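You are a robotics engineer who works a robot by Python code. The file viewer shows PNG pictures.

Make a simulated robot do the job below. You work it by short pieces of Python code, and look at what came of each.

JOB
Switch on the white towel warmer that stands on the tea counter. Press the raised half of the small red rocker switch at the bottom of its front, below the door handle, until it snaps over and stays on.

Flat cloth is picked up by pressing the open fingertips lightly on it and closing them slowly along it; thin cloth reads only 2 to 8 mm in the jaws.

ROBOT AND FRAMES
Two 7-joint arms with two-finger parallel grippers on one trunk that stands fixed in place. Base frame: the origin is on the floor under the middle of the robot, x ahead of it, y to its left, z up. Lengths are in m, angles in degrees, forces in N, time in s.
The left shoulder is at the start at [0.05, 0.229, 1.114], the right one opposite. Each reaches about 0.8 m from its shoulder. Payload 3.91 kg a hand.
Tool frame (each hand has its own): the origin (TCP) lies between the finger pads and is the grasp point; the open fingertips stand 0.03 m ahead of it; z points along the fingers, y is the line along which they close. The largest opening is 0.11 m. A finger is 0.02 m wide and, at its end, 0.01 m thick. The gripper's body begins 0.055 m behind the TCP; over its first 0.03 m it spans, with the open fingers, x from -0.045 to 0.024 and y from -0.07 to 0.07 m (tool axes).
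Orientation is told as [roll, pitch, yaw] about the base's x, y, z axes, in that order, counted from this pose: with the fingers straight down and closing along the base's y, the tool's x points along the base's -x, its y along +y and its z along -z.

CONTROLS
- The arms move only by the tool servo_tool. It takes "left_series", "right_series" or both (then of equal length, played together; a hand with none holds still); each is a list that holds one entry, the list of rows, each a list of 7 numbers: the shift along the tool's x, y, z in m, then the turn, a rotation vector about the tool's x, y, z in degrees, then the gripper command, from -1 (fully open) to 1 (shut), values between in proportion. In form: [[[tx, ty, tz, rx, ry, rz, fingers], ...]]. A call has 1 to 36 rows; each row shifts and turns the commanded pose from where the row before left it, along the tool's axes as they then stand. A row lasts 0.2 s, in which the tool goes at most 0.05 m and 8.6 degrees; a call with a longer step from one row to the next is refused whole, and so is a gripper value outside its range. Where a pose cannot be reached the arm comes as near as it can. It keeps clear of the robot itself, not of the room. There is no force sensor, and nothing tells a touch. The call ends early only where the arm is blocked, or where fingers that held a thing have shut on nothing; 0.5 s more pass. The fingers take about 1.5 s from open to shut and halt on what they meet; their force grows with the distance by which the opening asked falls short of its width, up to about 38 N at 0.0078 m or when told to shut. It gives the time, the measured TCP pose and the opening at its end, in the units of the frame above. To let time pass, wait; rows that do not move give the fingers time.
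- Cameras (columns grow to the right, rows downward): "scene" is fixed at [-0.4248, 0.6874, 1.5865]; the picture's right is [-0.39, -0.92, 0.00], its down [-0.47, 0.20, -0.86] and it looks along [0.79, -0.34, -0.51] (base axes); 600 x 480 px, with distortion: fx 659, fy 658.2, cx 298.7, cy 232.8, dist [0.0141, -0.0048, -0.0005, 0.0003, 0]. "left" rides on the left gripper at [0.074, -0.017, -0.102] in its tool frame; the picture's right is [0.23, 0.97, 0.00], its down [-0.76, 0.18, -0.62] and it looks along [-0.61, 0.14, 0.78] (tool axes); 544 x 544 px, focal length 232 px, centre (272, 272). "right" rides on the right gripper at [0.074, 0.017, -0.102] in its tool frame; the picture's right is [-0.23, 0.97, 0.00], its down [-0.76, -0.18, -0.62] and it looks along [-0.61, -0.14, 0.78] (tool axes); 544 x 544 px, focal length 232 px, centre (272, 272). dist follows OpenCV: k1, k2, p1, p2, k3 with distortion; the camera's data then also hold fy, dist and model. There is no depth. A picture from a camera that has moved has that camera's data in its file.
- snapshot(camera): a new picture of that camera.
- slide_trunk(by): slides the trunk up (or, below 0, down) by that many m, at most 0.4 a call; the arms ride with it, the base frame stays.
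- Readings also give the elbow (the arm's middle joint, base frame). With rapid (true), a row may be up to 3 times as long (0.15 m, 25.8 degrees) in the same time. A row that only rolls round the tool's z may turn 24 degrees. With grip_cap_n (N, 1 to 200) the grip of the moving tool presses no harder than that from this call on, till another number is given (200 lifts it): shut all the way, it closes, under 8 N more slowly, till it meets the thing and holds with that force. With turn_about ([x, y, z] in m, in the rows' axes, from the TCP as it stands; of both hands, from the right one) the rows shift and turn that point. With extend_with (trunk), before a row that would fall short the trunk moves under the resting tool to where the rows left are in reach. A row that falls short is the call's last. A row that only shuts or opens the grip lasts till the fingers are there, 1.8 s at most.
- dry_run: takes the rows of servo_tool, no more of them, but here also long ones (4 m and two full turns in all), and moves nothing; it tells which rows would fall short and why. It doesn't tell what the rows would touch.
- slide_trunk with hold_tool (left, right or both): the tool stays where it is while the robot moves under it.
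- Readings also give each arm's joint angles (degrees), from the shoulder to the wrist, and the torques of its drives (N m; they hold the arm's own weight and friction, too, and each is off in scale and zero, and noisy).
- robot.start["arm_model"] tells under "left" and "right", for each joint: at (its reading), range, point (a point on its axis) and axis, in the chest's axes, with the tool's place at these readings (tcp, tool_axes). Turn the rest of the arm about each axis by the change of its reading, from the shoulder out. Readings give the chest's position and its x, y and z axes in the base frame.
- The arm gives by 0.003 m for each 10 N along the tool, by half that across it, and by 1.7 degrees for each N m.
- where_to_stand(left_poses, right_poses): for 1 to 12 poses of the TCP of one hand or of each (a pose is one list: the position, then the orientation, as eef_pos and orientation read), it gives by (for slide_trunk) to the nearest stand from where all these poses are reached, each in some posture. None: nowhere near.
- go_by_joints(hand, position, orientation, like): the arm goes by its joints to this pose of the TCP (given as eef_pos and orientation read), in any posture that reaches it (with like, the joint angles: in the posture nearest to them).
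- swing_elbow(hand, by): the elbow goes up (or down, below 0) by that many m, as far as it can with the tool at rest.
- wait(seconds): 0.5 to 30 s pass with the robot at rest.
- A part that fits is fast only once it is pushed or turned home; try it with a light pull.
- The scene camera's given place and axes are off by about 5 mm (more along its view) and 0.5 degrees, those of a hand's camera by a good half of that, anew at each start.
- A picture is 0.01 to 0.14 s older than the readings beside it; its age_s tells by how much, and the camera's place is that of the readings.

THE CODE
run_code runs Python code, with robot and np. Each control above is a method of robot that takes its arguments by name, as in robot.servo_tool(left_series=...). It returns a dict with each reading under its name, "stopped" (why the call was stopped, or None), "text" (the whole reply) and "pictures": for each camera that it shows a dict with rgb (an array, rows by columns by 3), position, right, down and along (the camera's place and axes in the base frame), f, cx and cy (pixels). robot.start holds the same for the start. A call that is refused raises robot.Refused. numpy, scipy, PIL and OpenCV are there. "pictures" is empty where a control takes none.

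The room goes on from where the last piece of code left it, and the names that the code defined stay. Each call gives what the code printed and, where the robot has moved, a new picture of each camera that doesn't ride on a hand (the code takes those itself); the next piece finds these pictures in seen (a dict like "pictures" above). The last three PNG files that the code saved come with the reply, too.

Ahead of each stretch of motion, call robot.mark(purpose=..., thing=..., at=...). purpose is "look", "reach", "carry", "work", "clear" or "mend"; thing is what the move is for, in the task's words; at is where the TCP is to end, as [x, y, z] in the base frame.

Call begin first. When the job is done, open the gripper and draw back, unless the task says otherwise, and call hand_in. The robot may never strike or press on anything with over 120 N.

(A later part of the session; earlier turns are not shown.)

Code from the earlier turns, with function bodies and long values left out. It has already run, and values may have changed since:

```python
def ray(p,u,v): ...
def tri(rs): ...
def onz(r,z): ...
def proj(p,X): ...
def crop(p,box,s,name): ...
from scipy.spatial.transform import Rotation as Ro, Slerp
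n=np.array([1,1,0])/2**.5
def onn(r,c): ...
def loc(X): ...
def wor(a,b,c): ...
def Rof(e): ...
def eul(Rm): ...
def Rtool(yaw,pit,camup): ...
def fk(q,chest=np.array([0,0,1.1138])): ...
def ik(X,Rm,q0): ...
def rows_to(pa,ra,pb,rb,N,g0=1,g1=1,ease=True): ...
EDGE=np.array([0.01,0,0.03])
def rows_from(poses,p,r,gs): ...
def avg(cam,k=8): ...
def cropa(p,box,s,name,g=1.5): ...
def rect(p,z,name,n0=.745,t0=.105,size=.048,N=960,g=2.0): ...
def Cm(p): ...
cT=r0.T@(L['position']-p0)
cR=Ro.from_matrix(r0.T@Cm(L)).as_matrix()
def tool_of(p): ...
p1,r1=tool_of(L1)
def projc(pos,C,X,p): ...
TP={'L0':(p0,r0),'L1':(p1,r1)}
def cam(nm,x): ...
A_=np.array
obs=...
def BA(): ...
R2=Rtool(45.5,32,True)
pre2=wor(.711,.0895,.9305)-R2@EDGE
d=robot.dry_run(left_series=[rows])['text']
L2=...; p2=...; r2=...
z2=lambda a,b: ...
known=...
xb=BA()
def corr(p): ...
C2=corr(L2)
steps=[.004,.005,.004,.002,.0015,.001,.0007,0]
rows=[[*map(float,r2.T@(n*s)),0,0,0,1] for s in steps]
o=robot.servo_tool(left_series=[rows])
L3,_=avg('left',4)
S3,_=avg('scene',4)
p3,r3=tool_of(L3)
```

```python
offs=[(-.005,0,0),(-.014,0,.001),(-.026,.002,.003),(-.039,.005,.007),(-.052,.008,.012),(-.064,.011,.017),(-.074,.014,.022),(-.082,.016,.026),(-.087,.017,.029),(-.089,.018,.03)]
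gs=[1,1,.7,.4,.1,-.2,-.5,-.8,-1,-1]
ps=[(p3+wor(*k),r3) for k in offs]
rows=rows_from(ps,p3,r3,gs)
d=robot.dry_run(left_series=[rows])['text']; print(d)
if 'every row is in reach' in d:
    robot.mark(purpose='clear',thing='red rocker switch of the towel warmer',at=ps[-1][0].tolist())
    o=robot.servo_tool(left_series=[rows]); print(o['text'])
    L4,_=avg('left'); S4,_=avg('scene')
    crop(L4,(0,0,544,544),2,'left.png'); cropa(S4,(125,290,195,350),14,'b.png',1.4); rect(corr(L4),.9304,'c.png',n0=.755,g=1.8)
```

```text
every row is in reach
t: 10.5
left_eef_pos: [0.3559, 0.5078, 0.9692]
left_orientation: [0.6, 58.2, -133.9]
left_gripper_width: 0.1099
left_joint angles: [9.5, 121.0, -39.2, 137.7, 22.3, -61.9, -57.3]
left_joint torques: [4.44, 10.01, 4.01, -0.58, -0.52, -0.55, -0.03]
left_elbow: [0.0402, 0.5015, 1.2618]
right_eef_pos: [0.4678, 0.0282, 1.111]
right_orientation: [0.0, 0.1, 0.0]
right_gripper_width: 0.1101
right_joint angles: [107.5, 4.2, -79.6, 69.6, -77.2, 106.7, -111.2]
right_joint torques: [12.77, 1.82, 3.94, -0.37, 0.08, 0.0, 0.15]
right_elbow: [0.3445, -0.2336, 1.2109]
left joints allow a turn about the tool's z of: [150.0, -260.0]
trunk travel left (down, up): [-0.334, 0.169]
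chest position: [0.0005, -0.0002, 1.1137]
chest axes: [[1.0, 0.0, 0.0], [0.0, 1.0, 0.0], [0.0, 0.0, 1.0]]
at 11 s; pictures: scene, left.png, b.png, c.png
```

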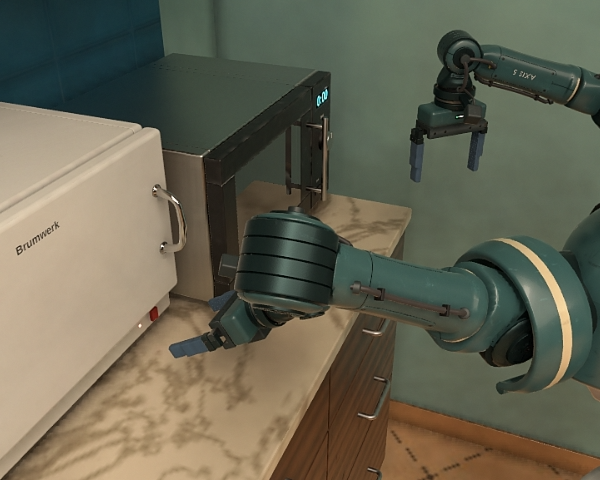

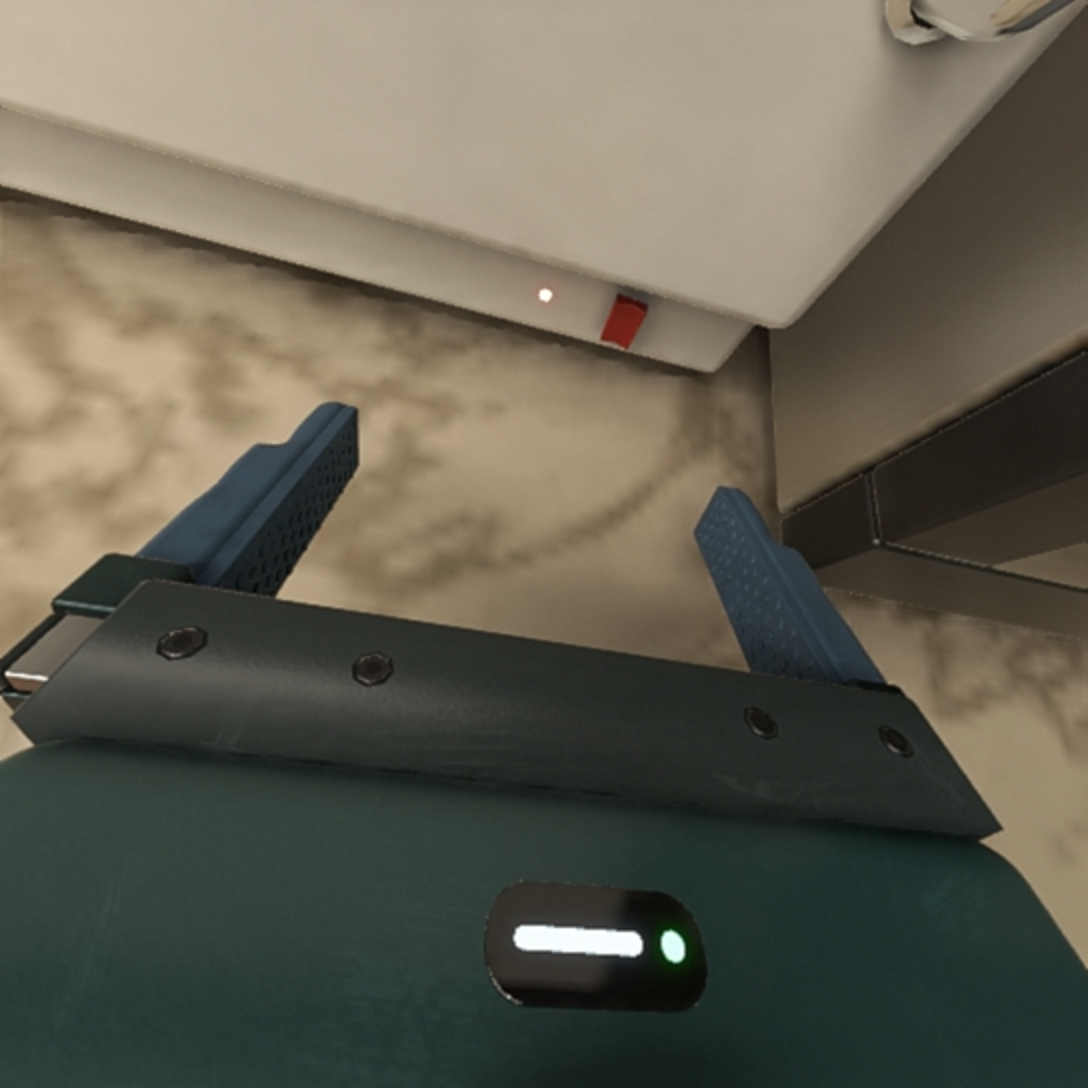

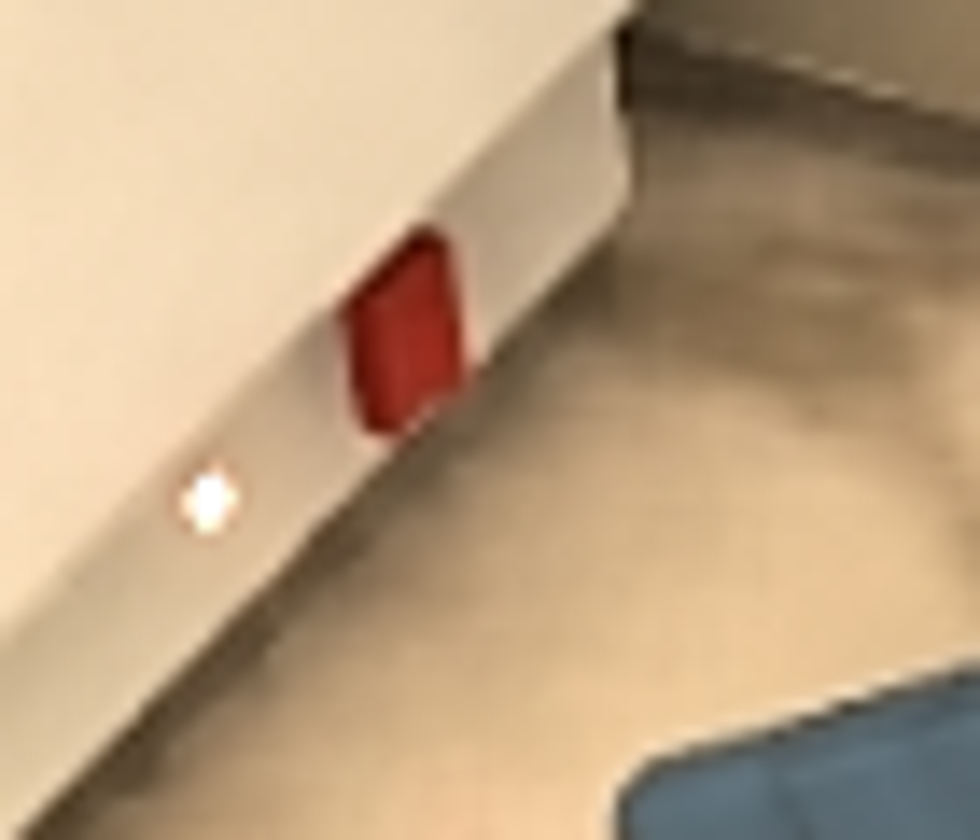

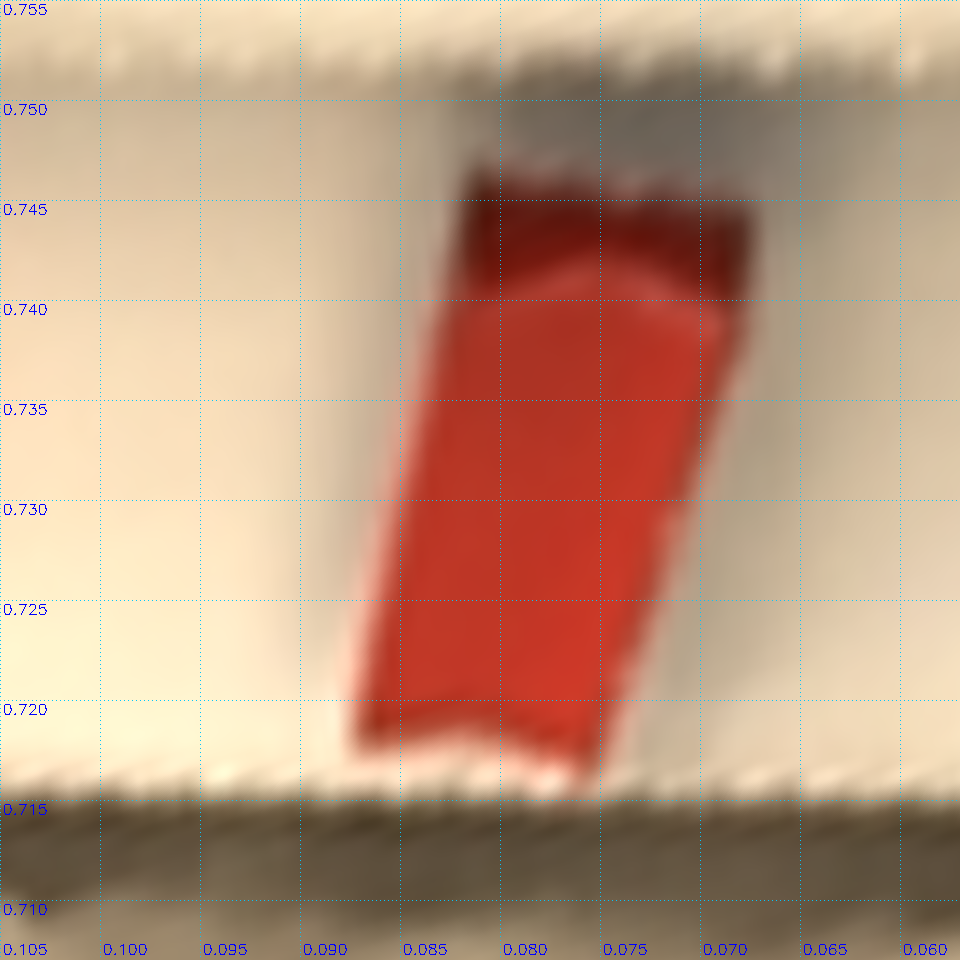

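Request:
hand_in()

```text
Handed in.
```

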